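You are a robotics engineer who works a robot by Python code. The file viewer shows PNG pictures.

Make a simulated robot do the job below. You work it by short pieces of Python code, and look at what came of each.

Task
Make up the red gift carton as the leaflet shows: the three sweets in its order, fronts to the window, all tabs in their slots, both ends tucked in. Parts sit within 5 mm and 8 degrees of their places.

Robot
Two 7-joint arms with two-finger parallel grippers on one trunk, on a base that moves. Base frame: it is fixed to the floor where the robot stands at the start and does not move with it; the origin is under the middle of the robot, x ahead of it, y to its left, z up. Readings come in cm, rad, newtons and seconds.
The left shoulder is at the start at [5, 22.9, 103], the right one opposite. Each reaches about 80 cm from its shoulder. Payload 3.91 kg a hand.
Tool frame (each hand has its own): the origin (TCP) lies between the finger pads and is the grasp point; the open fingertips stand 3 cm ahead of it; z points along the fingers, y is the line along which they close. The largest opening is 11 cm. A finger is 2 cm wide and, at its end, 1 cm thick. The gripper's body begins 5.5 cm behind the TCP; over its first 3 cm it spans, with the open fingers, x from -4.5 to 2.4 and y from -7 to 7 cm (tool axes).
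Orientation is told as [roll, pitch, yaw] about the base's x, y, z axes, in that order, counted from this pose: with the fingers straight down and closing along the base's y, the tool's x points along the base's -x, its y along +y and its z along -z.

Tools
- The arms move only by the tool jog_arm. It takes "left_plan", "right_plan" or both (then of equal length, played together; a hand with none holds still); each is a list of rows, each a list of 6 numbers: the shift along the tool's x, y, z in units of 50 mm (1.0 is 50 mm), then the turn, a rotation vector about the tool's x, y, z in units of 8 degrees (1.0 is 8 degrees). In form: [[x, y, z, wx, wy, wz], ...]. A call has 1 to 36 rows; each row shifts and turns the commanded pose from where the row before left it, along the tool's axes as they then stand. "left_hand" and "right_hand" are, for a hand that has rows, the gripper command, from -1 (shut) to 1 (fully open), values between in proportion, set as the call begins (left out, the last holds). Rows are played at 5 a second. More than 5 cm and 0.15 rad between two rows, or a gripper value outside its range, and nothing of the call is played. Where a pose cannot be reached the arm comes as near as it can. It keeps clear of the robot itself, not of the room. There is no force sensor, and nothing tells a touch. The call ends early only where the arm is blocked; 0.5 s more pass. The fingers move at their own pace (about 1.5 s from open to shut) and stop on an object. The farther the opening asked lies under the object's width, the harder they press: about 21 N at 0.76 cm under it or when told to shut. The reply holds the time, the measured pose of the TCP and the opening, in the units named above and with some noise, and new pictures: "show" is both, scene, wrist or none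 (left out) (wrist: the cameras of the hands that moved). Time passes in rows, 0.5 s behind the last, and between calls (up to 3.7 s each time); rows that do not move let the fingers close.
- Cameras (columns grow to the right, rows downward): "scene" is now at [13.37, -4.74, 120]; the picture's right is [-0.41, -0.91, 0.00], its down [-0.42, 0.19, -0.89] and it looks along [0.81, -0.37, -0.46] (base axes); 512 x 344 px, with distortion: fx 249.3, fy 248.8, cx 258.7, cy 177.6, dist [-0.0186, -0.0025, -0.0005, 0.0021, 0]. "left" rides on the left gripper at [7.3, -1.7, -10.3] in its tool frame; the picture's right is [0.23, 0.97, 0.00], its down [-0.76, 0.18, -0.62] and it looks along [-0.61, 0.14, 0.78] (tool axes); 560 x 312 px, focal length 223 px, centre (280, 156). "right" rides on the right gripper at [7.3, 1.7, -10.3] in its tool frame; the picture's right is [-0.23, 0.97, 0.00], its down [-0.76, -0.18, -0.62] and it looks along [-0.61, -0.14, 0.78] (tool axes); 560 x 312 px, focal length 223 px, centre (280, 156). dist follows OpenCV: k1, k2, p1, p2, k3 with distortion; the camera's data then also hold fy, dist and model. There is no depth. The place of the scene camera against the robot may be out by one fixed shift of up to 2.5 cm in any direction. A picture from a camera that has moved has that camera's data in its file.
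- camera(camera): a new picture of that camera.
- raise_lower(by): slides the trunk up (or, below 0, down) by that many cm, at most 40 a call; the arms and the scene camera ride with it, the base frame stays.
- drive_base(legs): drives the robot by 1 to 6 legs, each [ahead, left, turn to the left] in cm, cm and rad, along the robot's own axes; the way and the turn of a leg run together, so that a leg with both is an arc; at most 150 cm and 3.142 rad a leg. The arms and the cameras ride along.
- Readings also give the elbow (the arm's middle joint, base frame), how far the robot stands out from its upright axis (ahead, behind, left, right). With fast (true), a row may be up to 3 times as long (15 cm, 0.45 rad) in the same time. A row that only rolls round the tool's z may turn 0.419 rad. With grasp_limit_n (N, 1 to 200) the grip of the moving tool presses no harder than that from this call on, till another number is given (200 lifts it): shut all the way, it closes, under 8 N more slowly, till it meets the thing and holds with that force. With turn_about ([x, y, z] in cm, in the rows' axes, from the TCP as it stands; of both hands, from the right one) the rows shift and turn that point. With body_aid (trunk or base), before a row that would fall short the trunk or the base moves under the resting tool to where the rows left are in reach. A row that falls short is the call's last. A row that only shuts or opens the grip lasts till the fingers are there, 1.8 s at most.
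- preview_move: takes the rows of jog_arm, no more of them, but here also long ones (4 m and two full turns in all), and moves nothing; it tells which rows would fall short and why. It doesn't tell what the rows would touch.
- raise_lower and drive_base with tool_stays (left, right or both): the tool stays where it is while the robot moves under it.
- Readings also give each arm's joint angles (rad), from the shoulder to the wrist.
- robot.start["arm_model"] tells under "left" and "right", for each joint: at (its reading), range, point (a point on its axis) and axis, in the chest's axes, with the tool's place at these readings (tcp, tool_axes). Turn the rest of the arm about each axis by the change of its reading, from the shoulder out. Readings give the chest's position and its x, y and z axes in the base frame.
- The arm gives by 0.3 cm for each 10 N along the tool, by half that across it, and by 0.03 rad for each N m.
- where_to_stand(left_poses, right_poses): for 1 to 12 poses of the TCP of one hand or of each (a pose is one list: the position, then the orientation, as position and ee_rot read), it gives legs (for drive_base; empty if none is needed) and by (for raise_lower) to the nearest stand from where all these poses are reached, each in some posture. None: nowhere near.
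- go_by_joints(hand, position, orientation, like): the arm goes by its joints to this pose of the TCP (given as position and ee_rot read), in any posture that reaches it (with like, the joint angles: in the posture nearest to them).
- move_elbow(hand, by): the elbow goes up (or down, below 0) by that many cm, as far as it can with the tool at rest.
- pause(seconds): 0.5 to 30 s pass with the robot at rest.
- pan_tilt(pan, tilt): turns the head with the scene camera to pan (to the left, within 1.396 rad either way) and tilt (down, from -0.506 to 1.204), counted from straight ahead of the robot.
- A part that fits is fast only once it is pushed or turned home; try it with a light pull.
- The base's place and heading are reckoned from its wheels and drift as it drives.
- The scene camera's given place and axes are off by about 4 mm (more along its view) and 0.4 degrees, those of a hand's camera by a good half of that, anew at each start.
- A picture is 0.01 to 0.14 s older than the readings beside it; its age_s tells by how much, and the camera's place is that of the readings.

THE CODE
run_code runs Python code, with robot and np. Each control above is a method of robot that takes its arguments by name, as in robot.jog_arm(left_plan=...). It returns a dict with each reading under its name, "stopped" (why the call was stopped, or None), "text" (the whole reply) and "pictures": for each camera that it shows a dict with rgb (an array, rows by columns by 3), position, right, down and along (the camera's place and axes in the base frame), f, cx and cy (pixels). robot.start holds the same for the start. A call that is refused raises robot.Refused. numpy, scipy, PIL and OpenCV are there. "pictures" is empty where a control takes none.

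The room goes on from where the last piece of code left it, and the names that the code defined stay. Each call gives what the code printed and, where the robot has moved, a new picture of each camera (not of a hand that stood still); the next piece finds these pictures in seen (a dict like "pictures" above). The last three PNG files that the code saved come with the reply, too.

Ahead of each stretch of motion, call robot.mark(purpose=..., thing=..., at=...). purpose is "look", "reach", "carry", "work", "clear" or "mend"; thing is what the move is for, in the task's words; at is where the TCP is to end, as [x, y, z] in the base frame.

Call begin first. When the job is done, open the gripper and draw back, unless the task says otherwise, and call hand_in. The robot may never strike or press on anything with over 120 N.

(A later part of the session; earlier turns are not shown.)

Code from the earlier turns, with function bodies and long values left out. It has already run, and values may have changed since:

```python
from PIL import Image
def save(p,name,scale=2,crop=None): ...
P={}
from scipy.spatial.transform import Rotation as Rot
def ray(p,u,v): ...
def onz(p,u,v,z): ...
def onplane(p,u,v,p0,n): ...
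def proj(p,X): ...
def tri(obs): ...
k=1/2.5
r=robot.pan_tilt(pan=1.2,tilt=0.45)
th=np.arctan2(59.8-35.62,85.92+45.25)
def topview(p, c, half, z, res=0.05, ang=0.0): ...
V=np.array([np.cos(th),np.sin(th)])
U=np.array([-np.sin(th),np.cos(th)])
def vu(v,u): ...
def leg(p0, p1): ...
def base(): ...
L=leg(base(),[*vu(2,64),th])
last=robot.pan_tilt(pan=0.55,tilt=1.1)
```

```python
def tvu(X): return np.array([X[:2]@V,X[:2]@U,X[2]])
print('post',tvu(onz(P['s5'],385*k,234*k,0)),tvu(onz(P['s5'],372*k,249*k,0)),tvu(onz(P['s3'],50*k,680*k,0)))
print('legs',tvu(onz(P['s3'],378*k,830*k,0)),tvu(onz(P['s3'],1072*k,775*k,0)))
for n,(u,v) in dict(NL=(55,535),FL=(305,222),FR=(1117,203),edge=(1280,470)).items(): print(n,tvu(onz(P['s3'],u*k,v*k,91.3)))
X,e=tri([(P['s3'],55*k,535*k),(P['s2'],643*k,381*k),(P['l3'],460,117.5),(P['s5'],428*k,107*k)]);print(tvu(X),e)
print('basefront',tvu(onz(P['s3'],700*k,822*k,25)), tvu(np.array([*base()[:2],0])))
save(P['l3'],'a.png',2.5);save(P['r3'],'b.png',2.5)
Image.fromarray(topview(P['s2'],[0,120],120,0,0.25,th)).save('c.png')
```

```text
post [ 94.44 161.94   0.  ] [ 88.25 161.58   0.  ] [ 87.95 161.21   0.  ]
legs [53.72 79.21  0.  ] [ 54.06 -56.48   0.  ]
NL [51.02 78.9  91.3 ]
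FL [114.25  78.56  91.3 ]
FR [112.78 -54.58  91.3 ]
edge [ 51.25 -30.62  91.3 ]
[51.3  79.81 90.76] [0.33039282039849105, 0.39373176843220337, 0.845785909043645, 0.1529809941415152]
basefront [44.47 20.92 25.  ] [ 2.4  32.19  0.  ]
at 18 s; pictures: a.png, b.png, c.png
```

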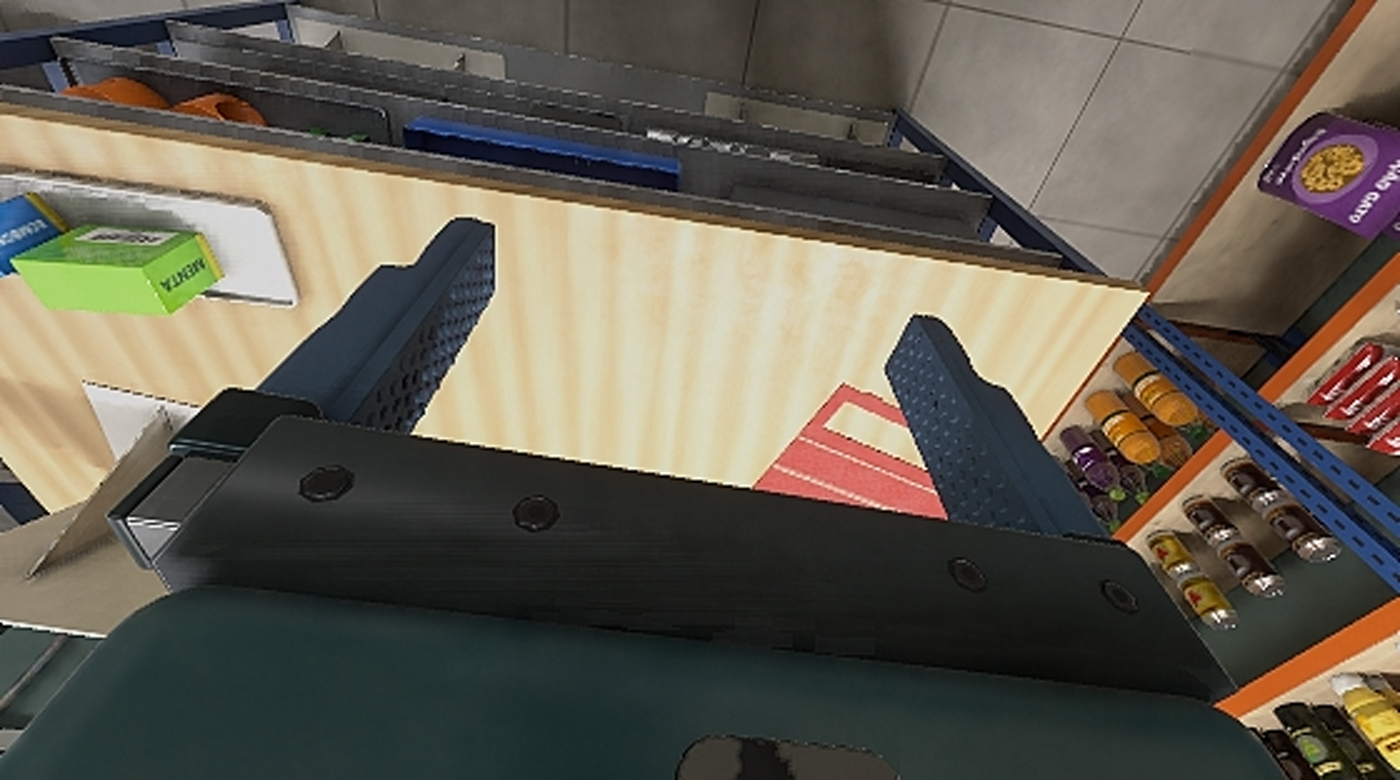

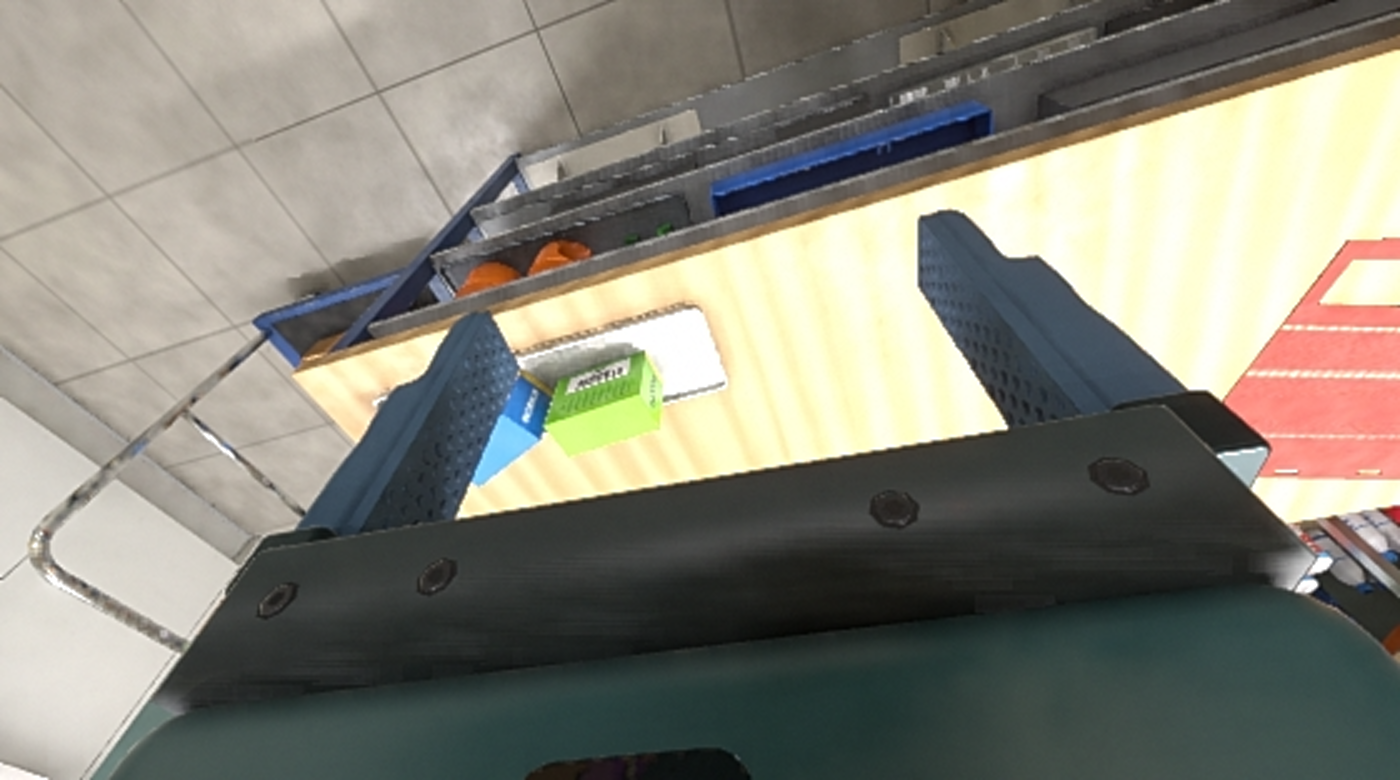

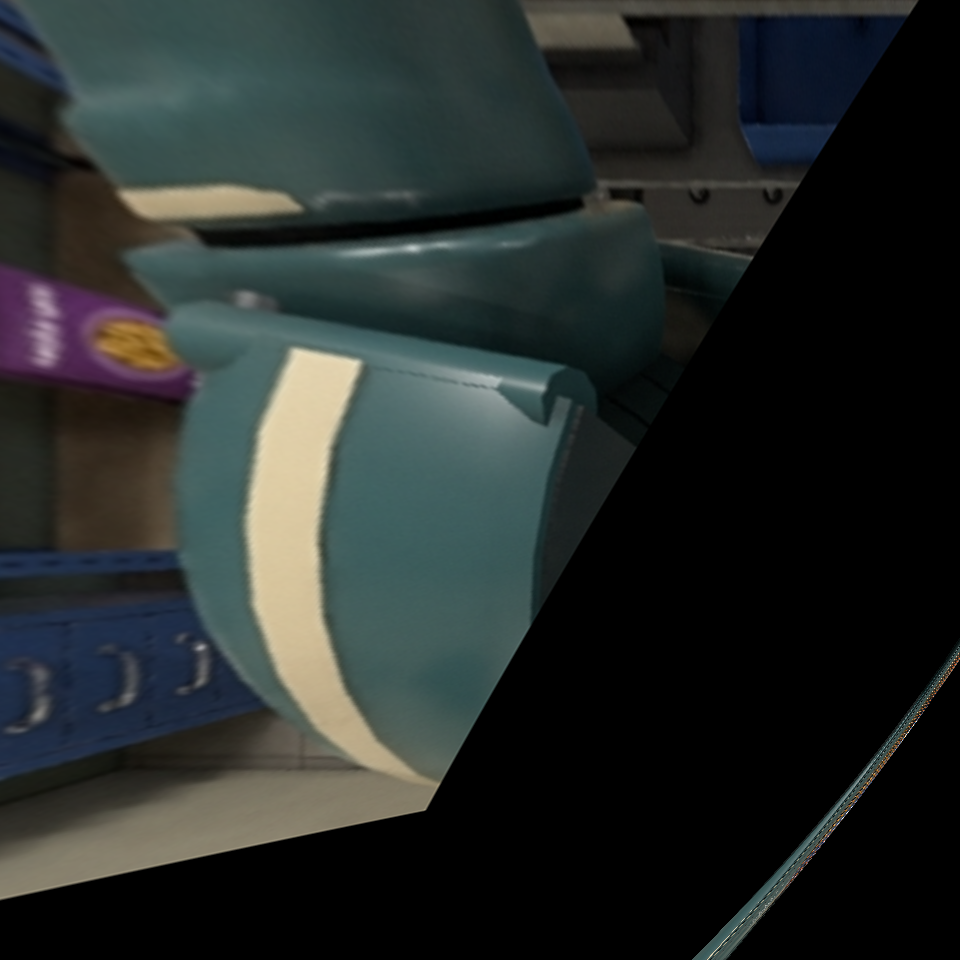

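```python
from scipy.spatial.transform import Slerp
R0=np.diag([-1.,1,-1])
def Rof(rpy): return Rot.from_euler('xyz',rpy).as_matrix()@R0
def rpy(R): return Rot.from_matrix(R@R0.T).as_euler('xyz')
def meas(h): return np.array(last[h+'_position'],float),Rof(last[h+'_ee_rot'])
def rows_between(poses):
    out=[]
    for (p0,Ra),(p1,Rb) in zip(poses[:-1],poses[1:]):
        out.append([*(Ra.T@(p1-p0)/5.0),*(Rot.from_matrix(Ra.T@Rb).as_rotvec()/np.deg2rad(8))])
    return [[float(x) for x in r_] for r_ in out]
def interp(a,b,step=4.5,astep=0.135,n=None):
    (p0,Ra),(p1,Rb)=a,b
    rv=Rot.from_matrix(Ra.T@Rb).as_rotvec()
    if n is None: n=max(1,int(np.ceil(max(np.linalg.norm(p1-p0)/step,np.linalg.norm(rv)/astep)-1e-9)))
    return [(p0+(p1-p0)*i/n,Ra@Rot.from_rotvec(rv*i/n).as_matrix()) for i in range(1,n+1)]
def path(start,wps,step=4.5,astep=0.135):
    ps=[start]
    for w in wps:
        st=w[2] if len(w)>2 else step
        ps+=interp(ps[-1],(np.array(w[0],float),w[1]),st,astep)
    return ps
def Rb(): 
    return Rot.from_euler('z',base()[2]).as_matrix()
def fromrobot(p): return np.array([*base()[:2],0])+Rb()@np.array(p,float)
tgt=(fromrobot([24,36,131]),Rb()@Rof([0,0.55,0]))
ps=path(meas('left'),[tgt]);print(len(ps))
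r=robot.preview_move(left_plan=rows_between(ps));print(r['text'])
print(tgt[1]@np.array([-0.61,0.14,0.78]))
```

```text
10
left hand would fall short: row 6, 7, 8, 9 (row 6: joint 1, 6 at its end (1 is at the shoulder); short by 1.0 cm and 0.017 rad; the last pose is in reach with the trunk moved by 5.0 cm; with body_aid the robot looks for a place from which the rows are in reach)
[ 0.1   0.15 -0.98]
at 18 s; pictures: scene
```

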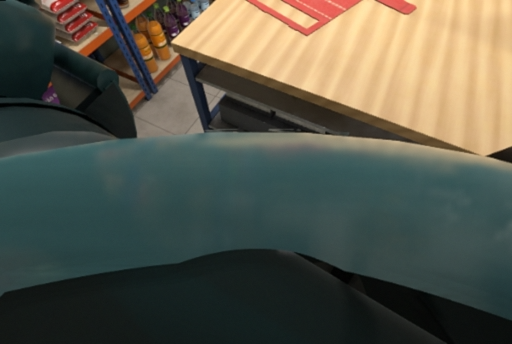

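```python
from scipy.optimize import least_squares
AM=robot.start['arm_model']
def rotax(a,t):
    a=np.asarray(a,float);a=a/np.linalg.norm(a);K=np.array([[0,-a[2],a[1]],[a[2],0,-a[0]],[-a[1],a[0],0]])
    return np.eye(3)+np.sin(t)*K+(1-np.cos(t))*K@K
def fk(h,q,pts=False):
    m=AM[h];R=np.eye(3);t=np.zeros(3);Ps=[];Ax=[]
    for i in range(7):
        p=np.array(m['point'][i]);Ps.append(R@p+t);Ax.append(R@np.array(m['axis'][i]))
        Ri=rotax(m['axis'][i],q[i]-m['at'][i]);t=t+R@(p-Ri@p);R=R@Ri
    p=R@np.array(m['tcp'])+t;Rt=R@np.array(m['tool_axes']).T
    return (p,Rt,np.array(Ps),np.array(Ax)) if pts else (p,Rt)
def chest(): return np.array(last['chest position'],float),np.array(last['chest axes'],float).T
def ikc(h,pc,Rc,q0,iters=60,margin=0.03,wc=0.0):
    lo,hi=np.array(AM[h]['range']).T;lo=lo+margin;hi=hi-margin;q=np.clip(np.array(q0,float),lo,hi)
    for it in range(iters):
        p,R,Ps,Ax=fk(h,q,True)
        e=np.r_[(pc-p)/30,Rot.from_matrix(Rc@R.T).as_rotvec()]
        if np.linalg.norm(e)<1e-3 and (wc==0 or it>25): break
        J=np.vstack([np.cross(Ax,p-Ps).T/30,Ax.T])
        w=np.ones(7)
        for _ in range(3):
            Jw=J*w;Ji=(Jw*w).T@np.linalg.inv(Jw@Jw.T+1e-3*np.eye(6));dq=Ji@e
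            if wc:
                mid=(lo+hi)/2;g=-((q-mid)/((hi-lo)/2))**5*wc*w;dq=dq+(np.eye(7)-Ji@J)@g
            bad=((q>=hi-1e-6)&(dq>0))|((q<=lo+1e-6)&(dq<0))
            if not (bad&(w>0)).any():break
            w[bad]=0
        n=np.abs(dq).max()
        if n>0.3:dq*=0.3/n
        q=np.clip(q+dq,lo,hi)
    p,R=fk(h,q)
    return q,np.linalg.norm(pc-p),np.linalg.norm(Rot.from_matrix(Rc@R.T).as_rotvec())
def ik(h,p,R,q0=None,ch=None,**kw):
    c,Rc=ch or chest()
    return ikc(h,Rc.T@(np.array(p)-c),Rc.T@R,last[h+'_joint angles'] if q0 is None else q0,**kw)
c,Rc=chest();p,R=fk('left',last['left_joint angles']);print(c+Rc@p,rpy(Rc@R),last['left_position'])
for pos,o in [([25,42,116],[0,0.3,0.6]),([30,42,116],[0,0.0,1.4]),([30,40,114],[0,0.5,0]),([30,40,116],[0.4,0.4,0])]:
    tgt=(fromrobot(pos),Rb()@Rof(o));ps=path(meas('left'),[tgt])
    print(pos,o,ik('left',*tgt,wc=0.3),robot.preview_move(left_plan=rows_between(ps))['text'],Rof(o)@np.array([-0.61,0.14,0.78]))
```

```text
[ 31.17  36.48 133.04] [-0.    0.    0.11] [31.06, 36.38, 133.13]
[25, 42, 116] [0, 0.3, 0.6] (array([ 2.94,  1.41, -2.54,  1.95, -0.99,  1.98, -1.95]), np.float64(6.072413099790743), np.float64(0.026223371078317178)) left hand would fall short: row 10, 11 (row 10: joint 1, 6 at its end (1 is at the shoulder); short by 3.8 cm and 0.052 rad; another posture of the arm reaches the last pose; with body_aid the robot looks for a place from which the rows are in reach) [ 0.21  0.31 -0.93]
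[30, 42, 116] [0, 0.0, 1.4] (array([ 2.94,  1.46, -2.43,  1.98, -1.25,  1.98, -1.21]), np.float64(2.0107989276124605), np.float64(0.0025772721111096764)) left hand would fall short: row 11 (row 11: joint 1, 6 at its end (1 is at the shoulder); short by 2.2 cm and 0.07 rad; another posture of the arm reaches the last pose; with body_aid the robot looks for a place from which the rows are in reach) [-0.03  0.62 -0.78]
[30, 40, 114] [0, 0.5, 0] (array([ 2.67,  1.16, -2.54,  1.83, -0.96,  1.98, -2.62]), np.float64(2.4565882631916374), np.float64(0.0296154515842108)) left hand would fall short: row 10 (row 10: joint 3, 6 at its end (1 is at the shoulder); short by 2.1 cm and 0.017 rad; another posture of the arm reaches the last pose; with body_aid the robot looks for a place from which the rows are in reach) [ 0.16  0.14 -0.98]
[30, 40, 116] [0.4, 0.4, 0] (array([ 2.72,  1.  , -2.54,  1.99, -1.16,  1.98, -2.57]), np.float64(3.0653986383334684), np.float64(0.04011336001855406)) left hand would fall short: row 10 (row 10: joint 3, 6 at its end (1 is at the shoulder); short by 2.8 cm and 0.035 rad; another posture of the arm reaches the last pose; with body_aid the robot looks for a place from which the rows are in reach) [ 0.3   0.43 -0.85]
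at 18 s; pictures: scene
```

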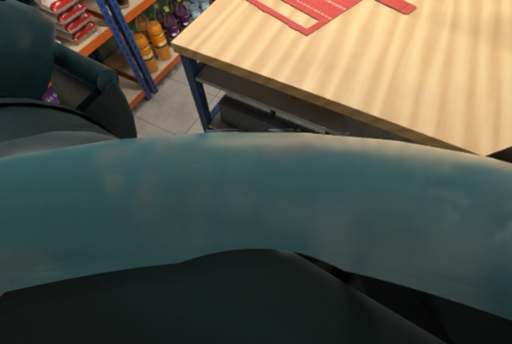

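```python
rng=np.random.default_rng(0)
def margin(h,q):
    lo,hi=np.array(AM[h]['range']).T;return np.minimum(q-lo,hi-q)
def iks(h,p,R,ch=None,n=30):
    lo,hi=np.array(AM[h]['range']).T;out=[]
    for i in range(n):
        q,e,a=ik(h,p,R,rng.uniform(lo,hi),ch,wc=0.3)
        if e<0.2 and a<0.01 and not any(np.abs(q-o).max()<0.3 for o in out): out.append(q)
    return sorted(out,key=lambda q:-margin(h,q).min())
for pos,o in [([32,42,114],[0,0.2,0.9]),([30,40,116],[0.4,0.4,0]),([36,30,114],[0.45,0.3,0])]:
    print(pos,o)
    for q in iks('left',fromrobot(pos),Rb()@Rof(o)): print('  ',q,margin('left',q).min().round(2),fk('left',q,True)[2][3])
```

```text
[32, 42, 114] [0, 0.2, 0.9]
   [ 0.14  2.1  -0.07  1.85 -0.87  1.6  -2.04] 0.41 [ 4.83 49.74 15.63]
   [ 0.15  2.03 -0.02  1.85  2.23 -1.65  1.15] 0.36 [ 4.98 50.71 13.84]
   [ 0.04  1.77  0.28  1.85 -1.08  1.88 -1.84] 0.13 [ 6.62 53.16  6.8 ]
   [ 2.12 -0.3   1.66  1.85 -2.21 -1.68 -0.61] 0.1 [30.87 15.48 15.51]
   [ 2.02 -0.31  1.55  1.85  1.    1.76  2.48] 0.09 [32.17 15.39 13.05]
   [-0.12  1.71  0.5   1.85  2.02 -1.94  1.33] 0.06 [ 7.35 53.49  4.85]
   [ 2.89  0.14  2.49  1.85  0.1   1.2  -2.96] 0.05 [14.25 28.47 29.12]
   [ 2.81  1.47 -2.4   1.85 -1.15  1.98 -1.79] 0.03 [ 7.88 53.59  3.83]
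   [ 2.81  1.47 -2.41  1.85  2.   -1.98  1.35] 0.03 [ 7.87 53.59  3.82]
[30, 40, 116] [0.4, 0.4, 0]
   [-0.16  2.34  0.22  1.99  2.09 -1.81  0.39] 0.19 [10.35 44.82 21.34]
   [-0.18  2.28  0.28  1.99 -1.08  1.87 -2.72] 0.14 [10.58 45.98 20.02]
   [ 2.73 -0.37  2.47  1.99 -0.01  1.12  2.48] 0.03 [18.28 12.81 26.2 ]
   [ 1.25 -0.37  0.67  1.99 -2.02 -1.96 -1.82] 0.03 [33.32 12.8  -7.79]
   [ 1.25 -0.37  0.67  1.99  1.12  1.96  1.32] 0.03 [33.32 12.8  -7.78]
[36, 30, 114] [0.45, 0.3, 0]
   [-0.57  2.46  0.69  1.92  2.11 -1.79  0.72] 0.11 [19.66 41.55 20.05]
   [ 2.37  0.82 -2.17  1.91  2.   -1.98  0.82] 0.03 [21.39 44.46 15.22]
   [ 2.37  0.82 -2.17  1.91 -1.14  1.98 -2.32] 0.03 [21.39 44.45 15.22]
at 18 s; pictures: none, as the robot has not moved
```

```python
pos=fromrobot([30,42,118]);R=Rb()@Rof([0,0.45,0.9])
q,e,a=ik('left',pos,R,[0.14,2.1,-0.07,1.85,-0.87,1.6,-2.04],wc=0.3);print(q,e,a,fk('left',q,True)[2][3])
robot.mark(purpose='look',thing='floor left of the base',at=pos.tolist())
last=robot.go_by_joints(hand='left',position=pos.tolist(),orientation=rpy(R).tolist(),like=q.tolist());print(last['text'])
P['l5']=robot.camera(camera='left')['pictures']['left'];save(P['l5'],'a.png',2.5)
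```

```text
[ 0.1   2.14 -0.07  1.69 -0.62  1.8  -2.14] 0.005800188211500683 0.00016670543443360485 [ 5.27 49.01 16.83]
clock: 22.9
left_position: [21.46, 77.33, 117.9]
left_ee_rot: [-0.003, 0.448, 1.015]
left_grip_width: 10.99
left_joint angles: [0.098, 2.22, -0.136, 1.696, -0.571, 1.752, -2.203]
left_elbow: [-4.12, 79.83, 136.25]
right_position: [35.43, 4.01, 131.02]
right_ee_rot: [0.0, 0.0, 0.112]
right_grip_width: 10.99
right_joint angles: [-0.154, 2.354, 0.648, 1.6, -0.745, 1.854, -2.658]
right_elbow: [11.09, -10.78, 140.08]
trunk travel left (down, up): [-40.0, 10.3]
robot x, y, heading: [-3.48, 32.09, 0.114]
stands out: [40.4, 29.5, 54.8, 51.4]
chest position: [-3.71, 31.88, 118.03]
chest axes: [[0.9937, 0.1118, 0.0001], [-0.1118, 0.9937, -0.0001], [-0.0001, 0.0001, 1.0]]
head pan, tilt: [0.552, 1.101]
at 23 s; pictures: scene, left, a.png
```

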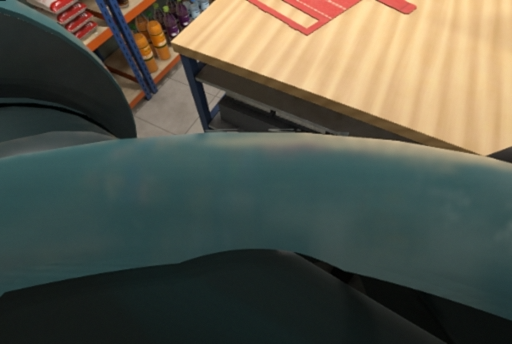

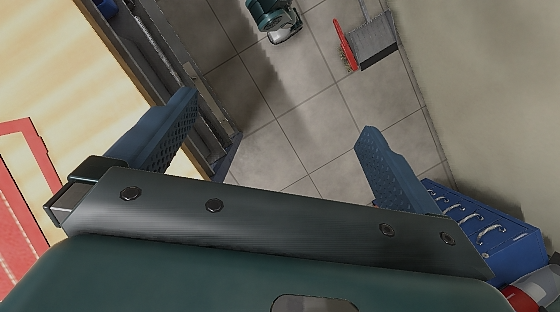

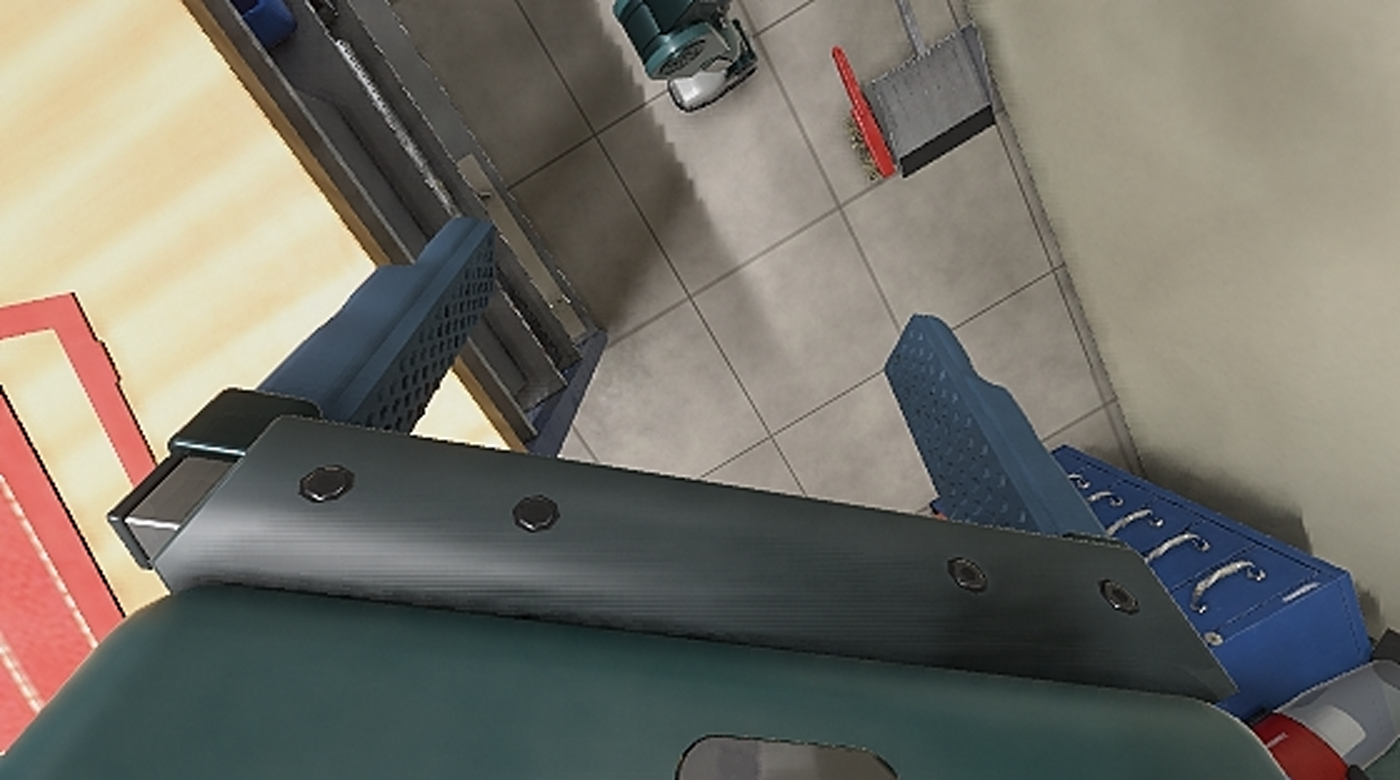

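```python
for n,(u,v) in dict(brushA=(835,48),brushB=(893,178),bristle=(860,170),pan=(997,123),panB=(972,25),wall=(1063,267),leg=(605,333),cab=(1062,447),foot=(690,110),shelfbot=(390,0)).items():
    print(n,tvu(onz(P['l5'],u*k,v*k,1)))
Image.fromarray(topview(P['l5'],vu(10,80),100,0,0.2,th)).save('a.png')
```

```text
brushA [-22.19  53.02   1.  ]
brushB [-22.03  83.06   1.  ]
bristle [-16.08  77.71   1.  ]
pan [-48.25  84.53   1.  ]
panB [-50.9   63.63   1.  ]
wall [-50.4  122.67   1.  ]
leg [52.4 79.4  1. ]
cab [-33.27 166.37   1.  ]
foot [11.15 48.35  1.  ]
shelfbot [52.69  2.51  1.  ]
at 23 s; pictures: a.png
```

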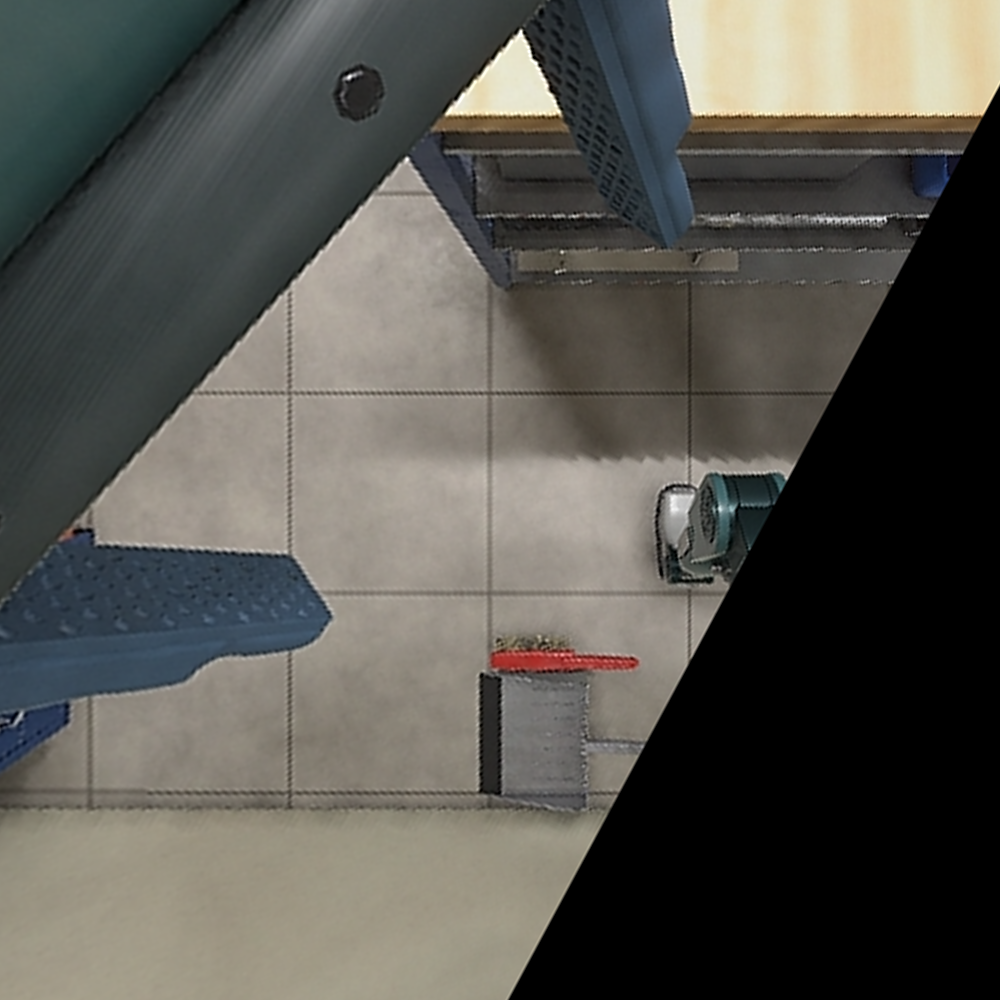

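```python
X,e=tri([(P['s3'],188*k,88*k),(P['s1'],397*k,126*k)]);print('bench',tvu(X),e)
X,e=tri([(P['s3'],856*k,54*k),(P['s1'],853*k,42*k),(P['s0'],74*k,171*k)]);print('standtop',tvu(X),e)
robot.mark(purpose='look',thing='red gift carton',at=[*vu(47,108),118])
last=robot.pan_tilt(pan=0,tilt=0.65)
p1=[*vu(17,46),th];p2=[*vu(17,66),th]
last=robot.drive_base(legs=[leg(base(),p1),leg(p1,p2)]);print(last['text'])
P['s6']=last['pictures']['scene'];save(P['s6'],'a.png',2.5)
```

```text
bench [215.51 145.5   89.23] [0.1361305609772126, 0.13613056097718512]
standtop [ 95.22   1.78 116.65] [0.07083964560241163, 0.2612408386060962, 0.21335711448835012]
clock: 27.9
left_position: [26.62, 114.33, 117.98]
left_ee_rot: [-0.005, 0.446, 1.084]
left_grip_width: 10.99
left_joint angles: [0.098, 2.22, -0.136, 1.695, -0.571, 1.752, -2.203]
left_elbow: [1.07, 114.95, 136.49]
right_position: [45.74, 42.19, 130.99]
right_ee_rot: [-0.003, 0.0, 0.182]
right_grip_width: 10.99
right_joint angles: [-0.154, 2.354, 0.648, 1.6, -0.745, 1.854, -2.658]
right_elbow: [22.46, 25.61, 140.03]
trunk travel left (down, up): [-39.9, 10.4]
robot x, y, heading: [4.64, 66.88, 0.179]
stands out: [40.4, 29.5, 54.9, 51.3]
chest position: [4.58, 67.27, 117.88]
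chest axes: [[0.9836, 0.1806, 0.0], [-0.1806, 0.9836, -0.0006], [-0.0002, 0.0006, 1.0]]
head pan, tilt: [0.002, 0.651]
at 28 s; pictures: scene, right, left, a.png
```

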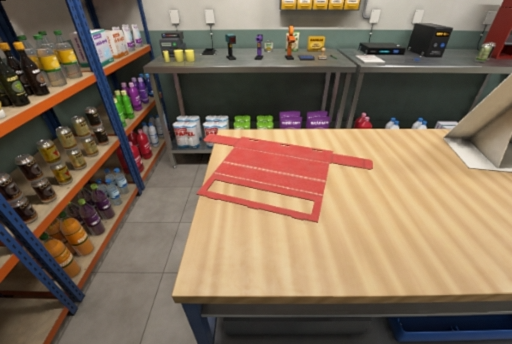

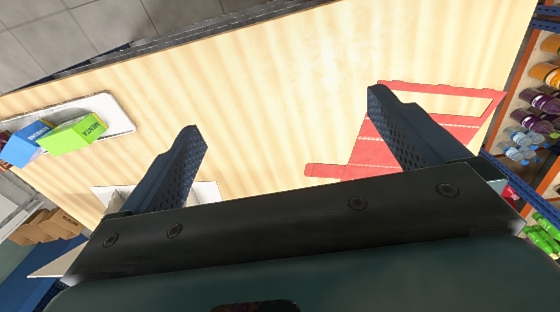

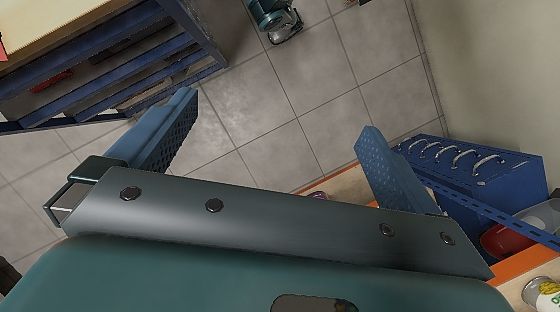

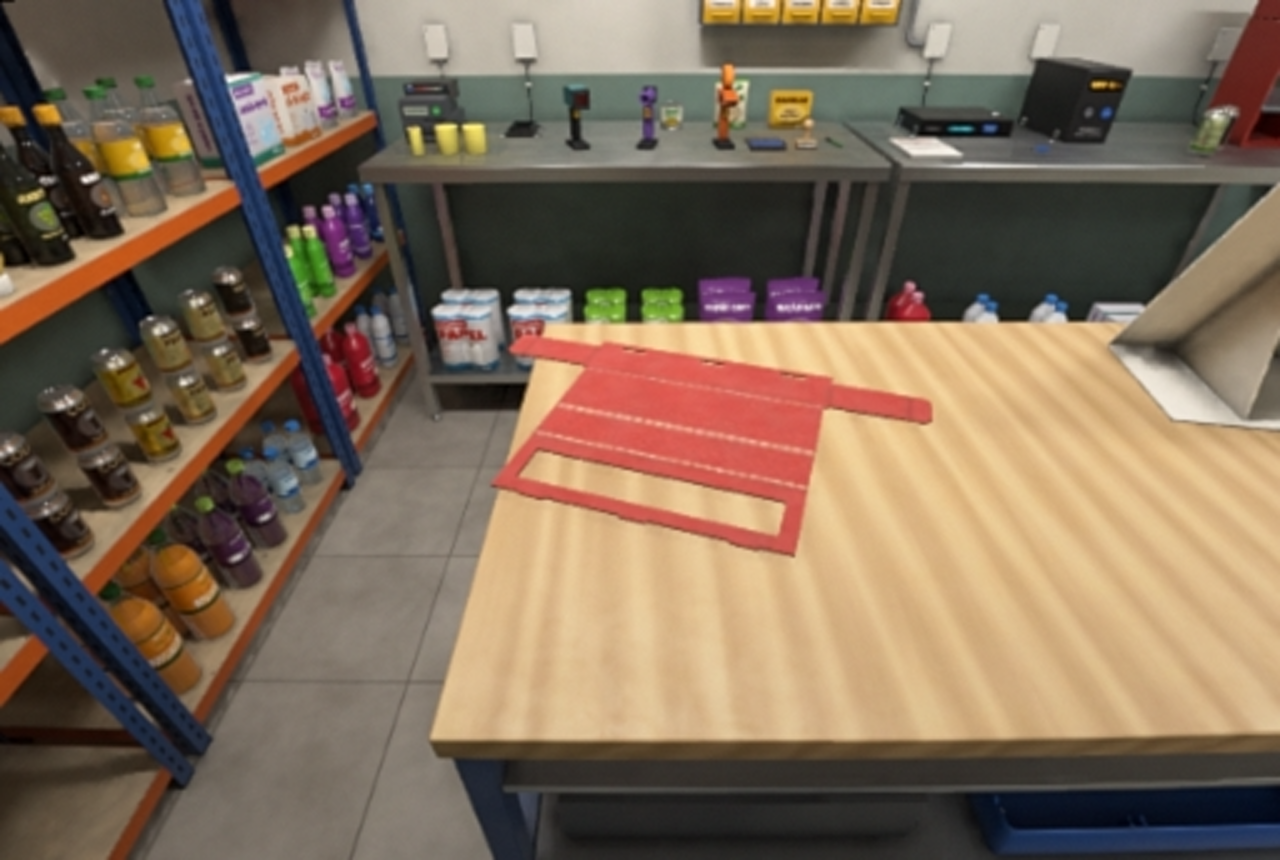

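```python
P['l6']=seen['left'];P['r6']=seen['right']
for n,(u,v) in dict(NL=(432,740),FL=(547,324),e=(1280,737)).items(): print(n,tvu(onz(P['s6'],u*k,v*k,91)))
print(tvu(onz(P['s6'],205*k,752*k,0)),tvu(onz(P['s6'],352*k,488*k,0)),tvu(onz(P['s6'],437*k,419*k,0)))
robot.mark(purpose='look',thing='red gift carton',at=[*vu(134,88),118])
p1=[*vu(16,79),th];p2=[*vu(51,118),th-np.pi/2];p3=[*vu(92,118),th-np.pi/2]
last=robot.drive_base(legs=[leg(base(),p1),leg(p1,p2),leg(p2,p3)]);print(last['text'])
P['s7']=last['pictures']['scene'];save(P['s7'],'a.png',2.5)
```

```text
NL [51.76 80.06 91.  ]
FL [114.99  80.25  91.  ]
e [51.71 21.24 91.  ]
[ 94.73 160.82   0.  ] [181.1  160.98   0.  ] [220.15 143.74   0.  ]
clock: 38.7
left_position: [115.27, 115.02, 118.06]
left_ee_rot: [-0.003, 0.448, -0.447]
left_grip_width: 10.99
left_joint angles: [0.098, 2.22, -0.136, 1.695, -0.571, 1.752, -2.203]
left_elbow: [115.0, 140.66, 136.39]
right_position: [43.91, 93.25, 130.86]
right_ee_rot: [0.001, 0.0, -1.349]
right_grip_width: 10.99
right_joint angles: [-0.154, 2.354, 0.648, 1.6, -0.745, 1.854, -2.658]
right_elbow: [26.87, 115.67, 139.97]
trunk travel left (down, up): [-39.9, 10.4]
robot x, y, heading: [67.73, 135.31, -1.348]
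stands out: [40.4, 29.5, 54.8, 51.5]
chest position: [67.32, 135.14, 117.84]
chest axes: [[0.2199, -0.9755, 0.0], [0.9755, 0.2199, 0.0006], [-0.0006, -0.0001, 1.0]]
head pan, tilt: [0.002, 0.651]
cut short: leg 2
at 39 s; pictures: scene, right, left, a.png
```

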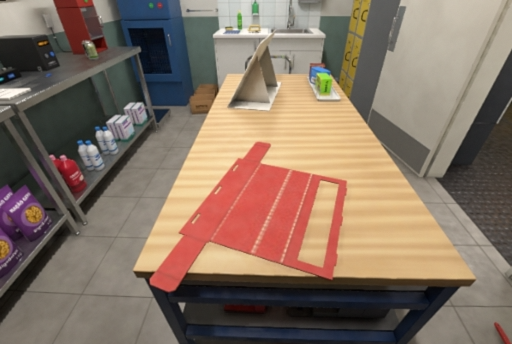

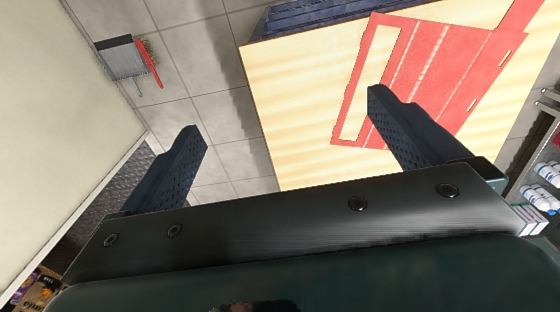

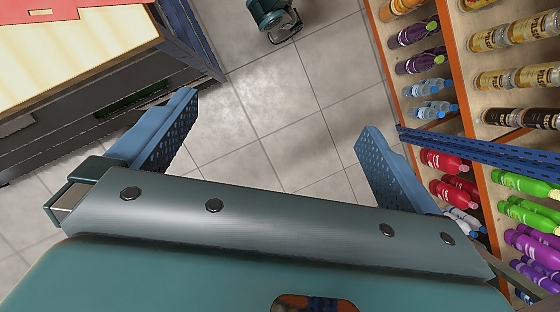

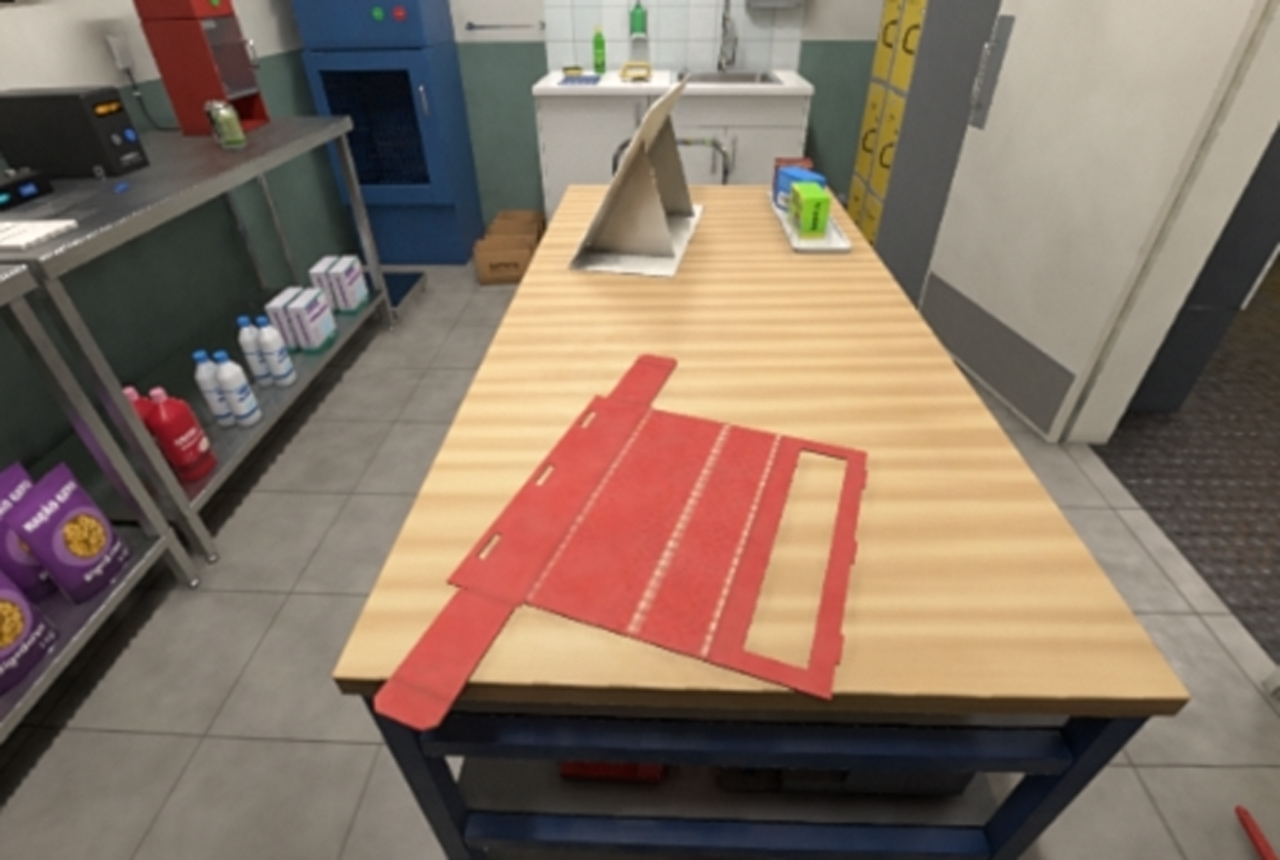

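```python
P['l7']=seen['left'];P['r7']=seen['right']
for n,(u,v) in dict(NL=(1189,699),FL=(334,678),FR=(570,186),NR=(828,186)).items(): print(n,tvu(onz(P['s7'],u*k,v*k,91)))
print(tvu(np.array([*base()[:2],0])))
Image.fromarray(topview(P['s7'],vu(90,58),30,91.1,0.05,th)).save('a.png')
save(P['r7'],'b.png',5,(320,0,560,170))
```

```text
NL [52.88 81.19 91.  ]
FL [115.82  81.96  91.  ]
FR [116.84 -51.96  91.  ]
NR [ 53.56 -54.33  91.  ]
[ 91.14 120.79   0.  ]
at 39 s; pictures: a.png, b.png
```

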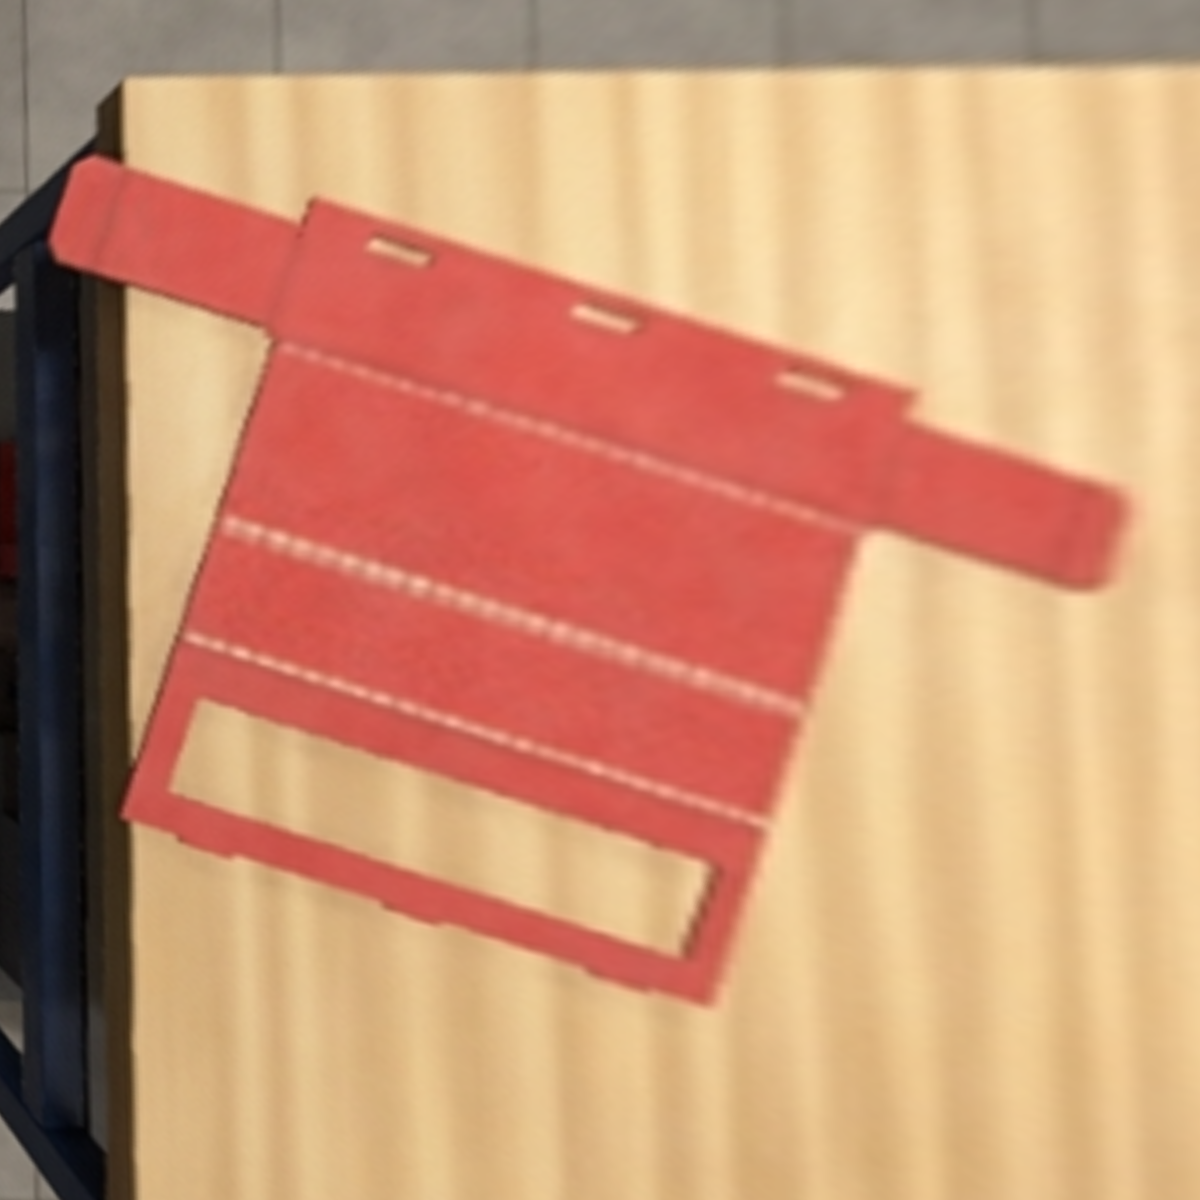

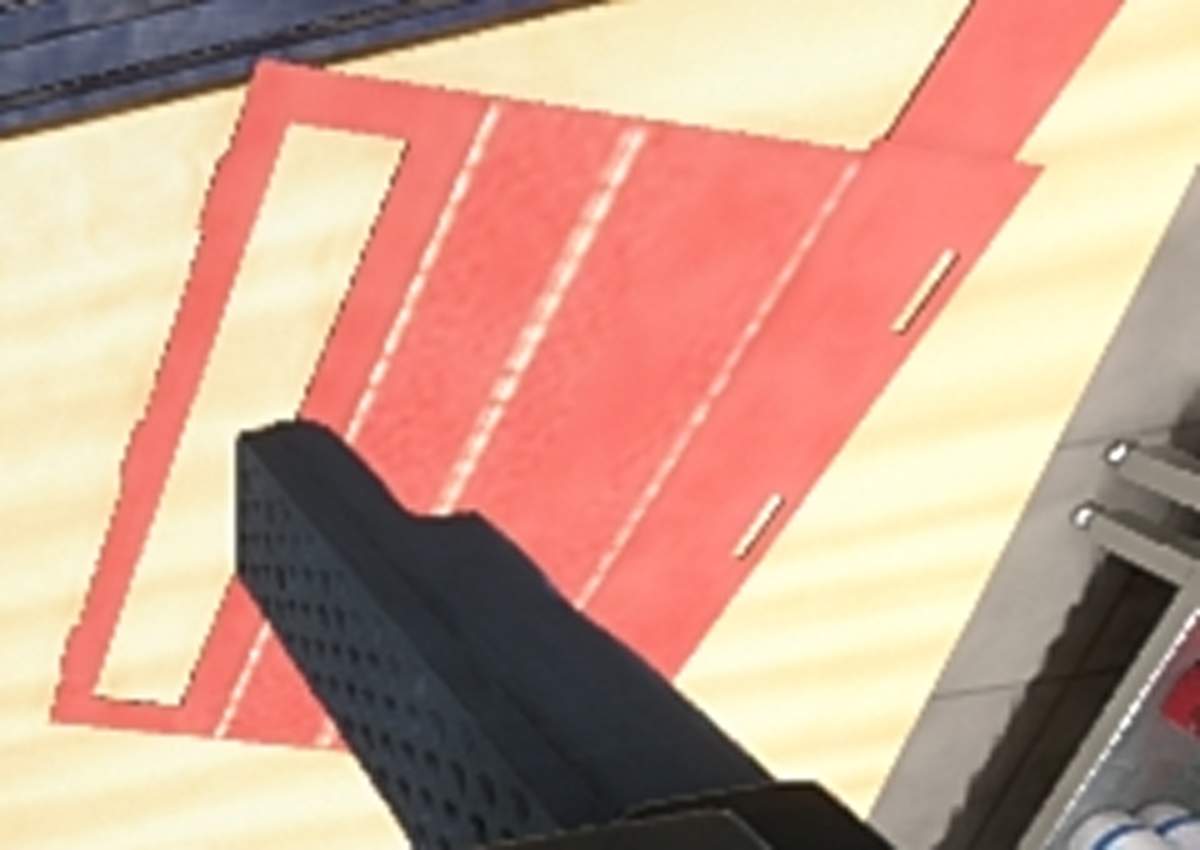

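```python
robot.mark(purpose='look',thing='leaflet',at=[*vu(121,-58),118])
p1=[*vu(115,120),th-np.pi/2];p2=[*vu(154,82),th-np.pi];p3=[*vu(152,-17),th-np.pi]
last=robot.drive_base(legs=[leg(base(),p1),leg(p1,p2),leg(p2,p3)]);print(last['text'])
P['s8']=last['pictures']['scene'];save(P['s8'],'a.png',2.5)
```

```text
clock: 55.4
left_position: [141.62, -35.5, 117.98]
left_ee_rot: [-0.007, 0.448, -1.976]
left_grip_width: 10.99
left_joint angles: [0.098, 2.22, -0.136, 1.695, -0.571, 1.752, -2.203]
left_elbow: [167.31, -34.02, 136.44]
right_position: [116.92, 34.96, 130.97]
right_ee_rot: [0.0, 0.001, -2.876]
right_grip_width: 10.99
right_joint angles: [-0.154, 2.354, 0.648, 1.6, -0.745, 1.854, -2.658]
right_elbow: [138.74, 53.11, 140.22]
trunk travel left (down, up): [-39.9, 10.4]
robot x, y, heading: [159.79, 13.37, -2.874]
stands out: [40.4, 29.5, 54.9, 51.4]
chest position: [159.75, 13.41, 117.86]
chest axes: [[-0.9656, -0.2601, -0.0002], [0.2601, -0.9656, -0.0004], [-0.0001, -0.0004, 1.0]]
head pan, tilt: [0.002, 0.651]
cut short: leg 2
at 55 s; pictures: scene, right, left, a.png
```

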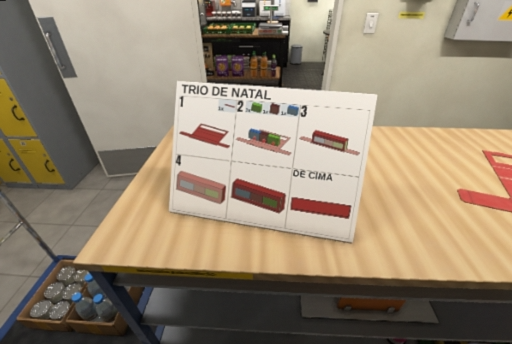

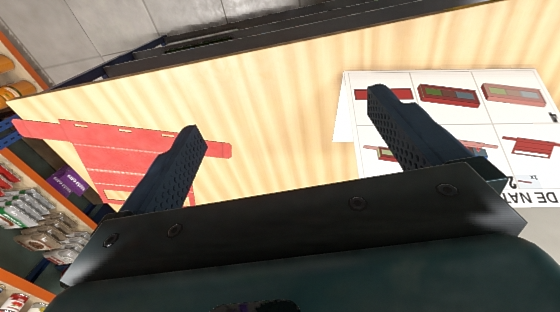

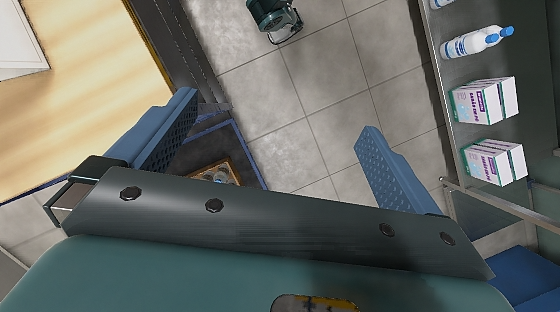

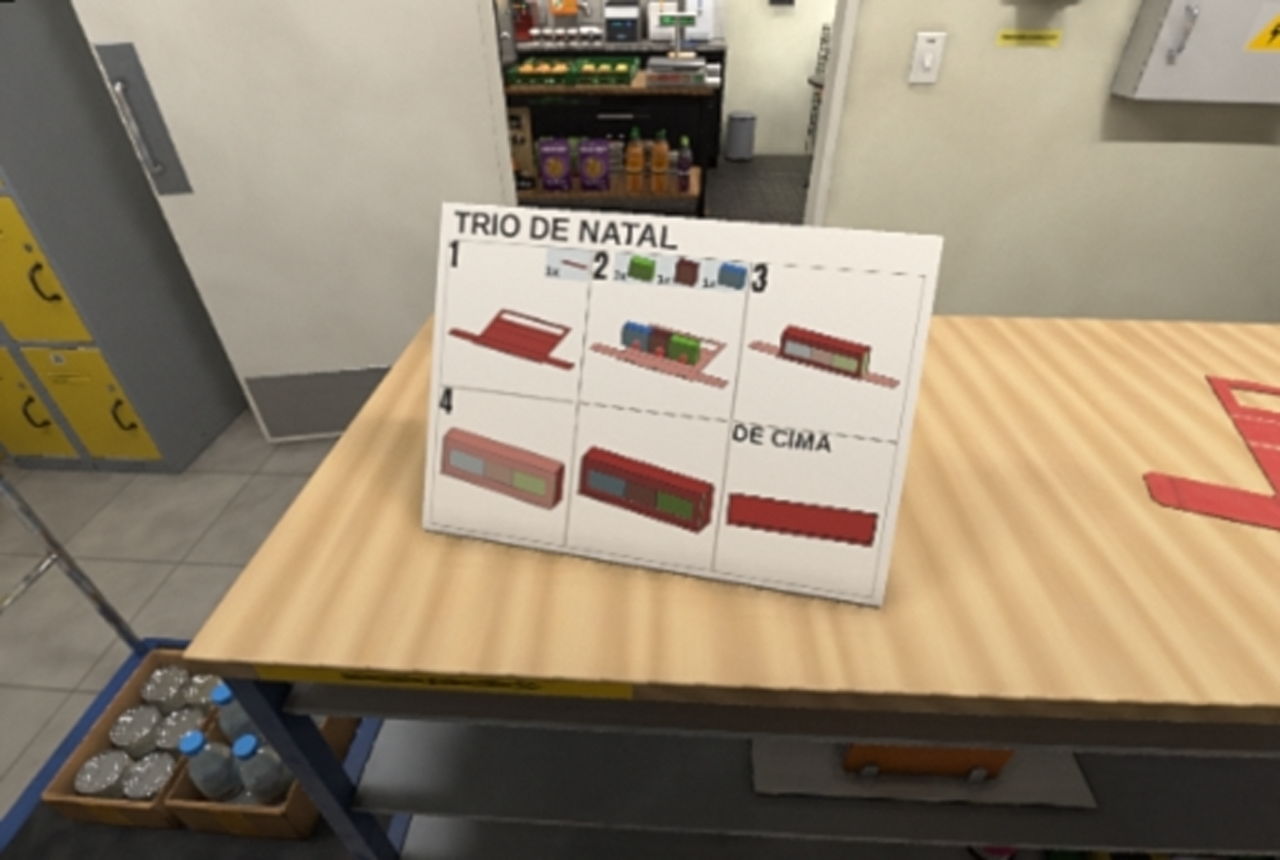

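```python
P['l8']=seen['left'];P['r8']=seen['right']
def avg(cam,n=6):
    ps=[robot.camera(camera=cam)['pictures'][cam] for _ in range(n)]
    p=dict(ps[-1]);p['rgb']=np.mean([q['rgb'] for q in ps],0).round().astype(np.uint8)
    for kk in('position','right','down','along'):p[kk]=np.mean([q[kk] for q in ps],0)
    return p
P['s8']=avg('scene')
save(P['s8'],'a.png',6,(165,75,385,250));save(P['r8'],'b.png',5,(330,55,560,220))
for n,(u,v) in dict(FR=(183,657),NR=(432,318),e=(1280,712),sA=(423,529),sB=(881,606)).items(): print(n,tvu(onz(P['s8'],u*k,v*k,91)))
print(tvu(np.array([*base()[:2],0])))
```

```text
FR [121.31 -55.18  91.  ]
NR [ 62.28 -56.74  91.  ]
e [119.14  26.41  91.  ]
sA [106.09 -41.54  91.  ]
sB [111.61  -0.39  91.  ]
[159.57 -15.82   0.  ]
at 55 s; pictures: a.png, b.png
```

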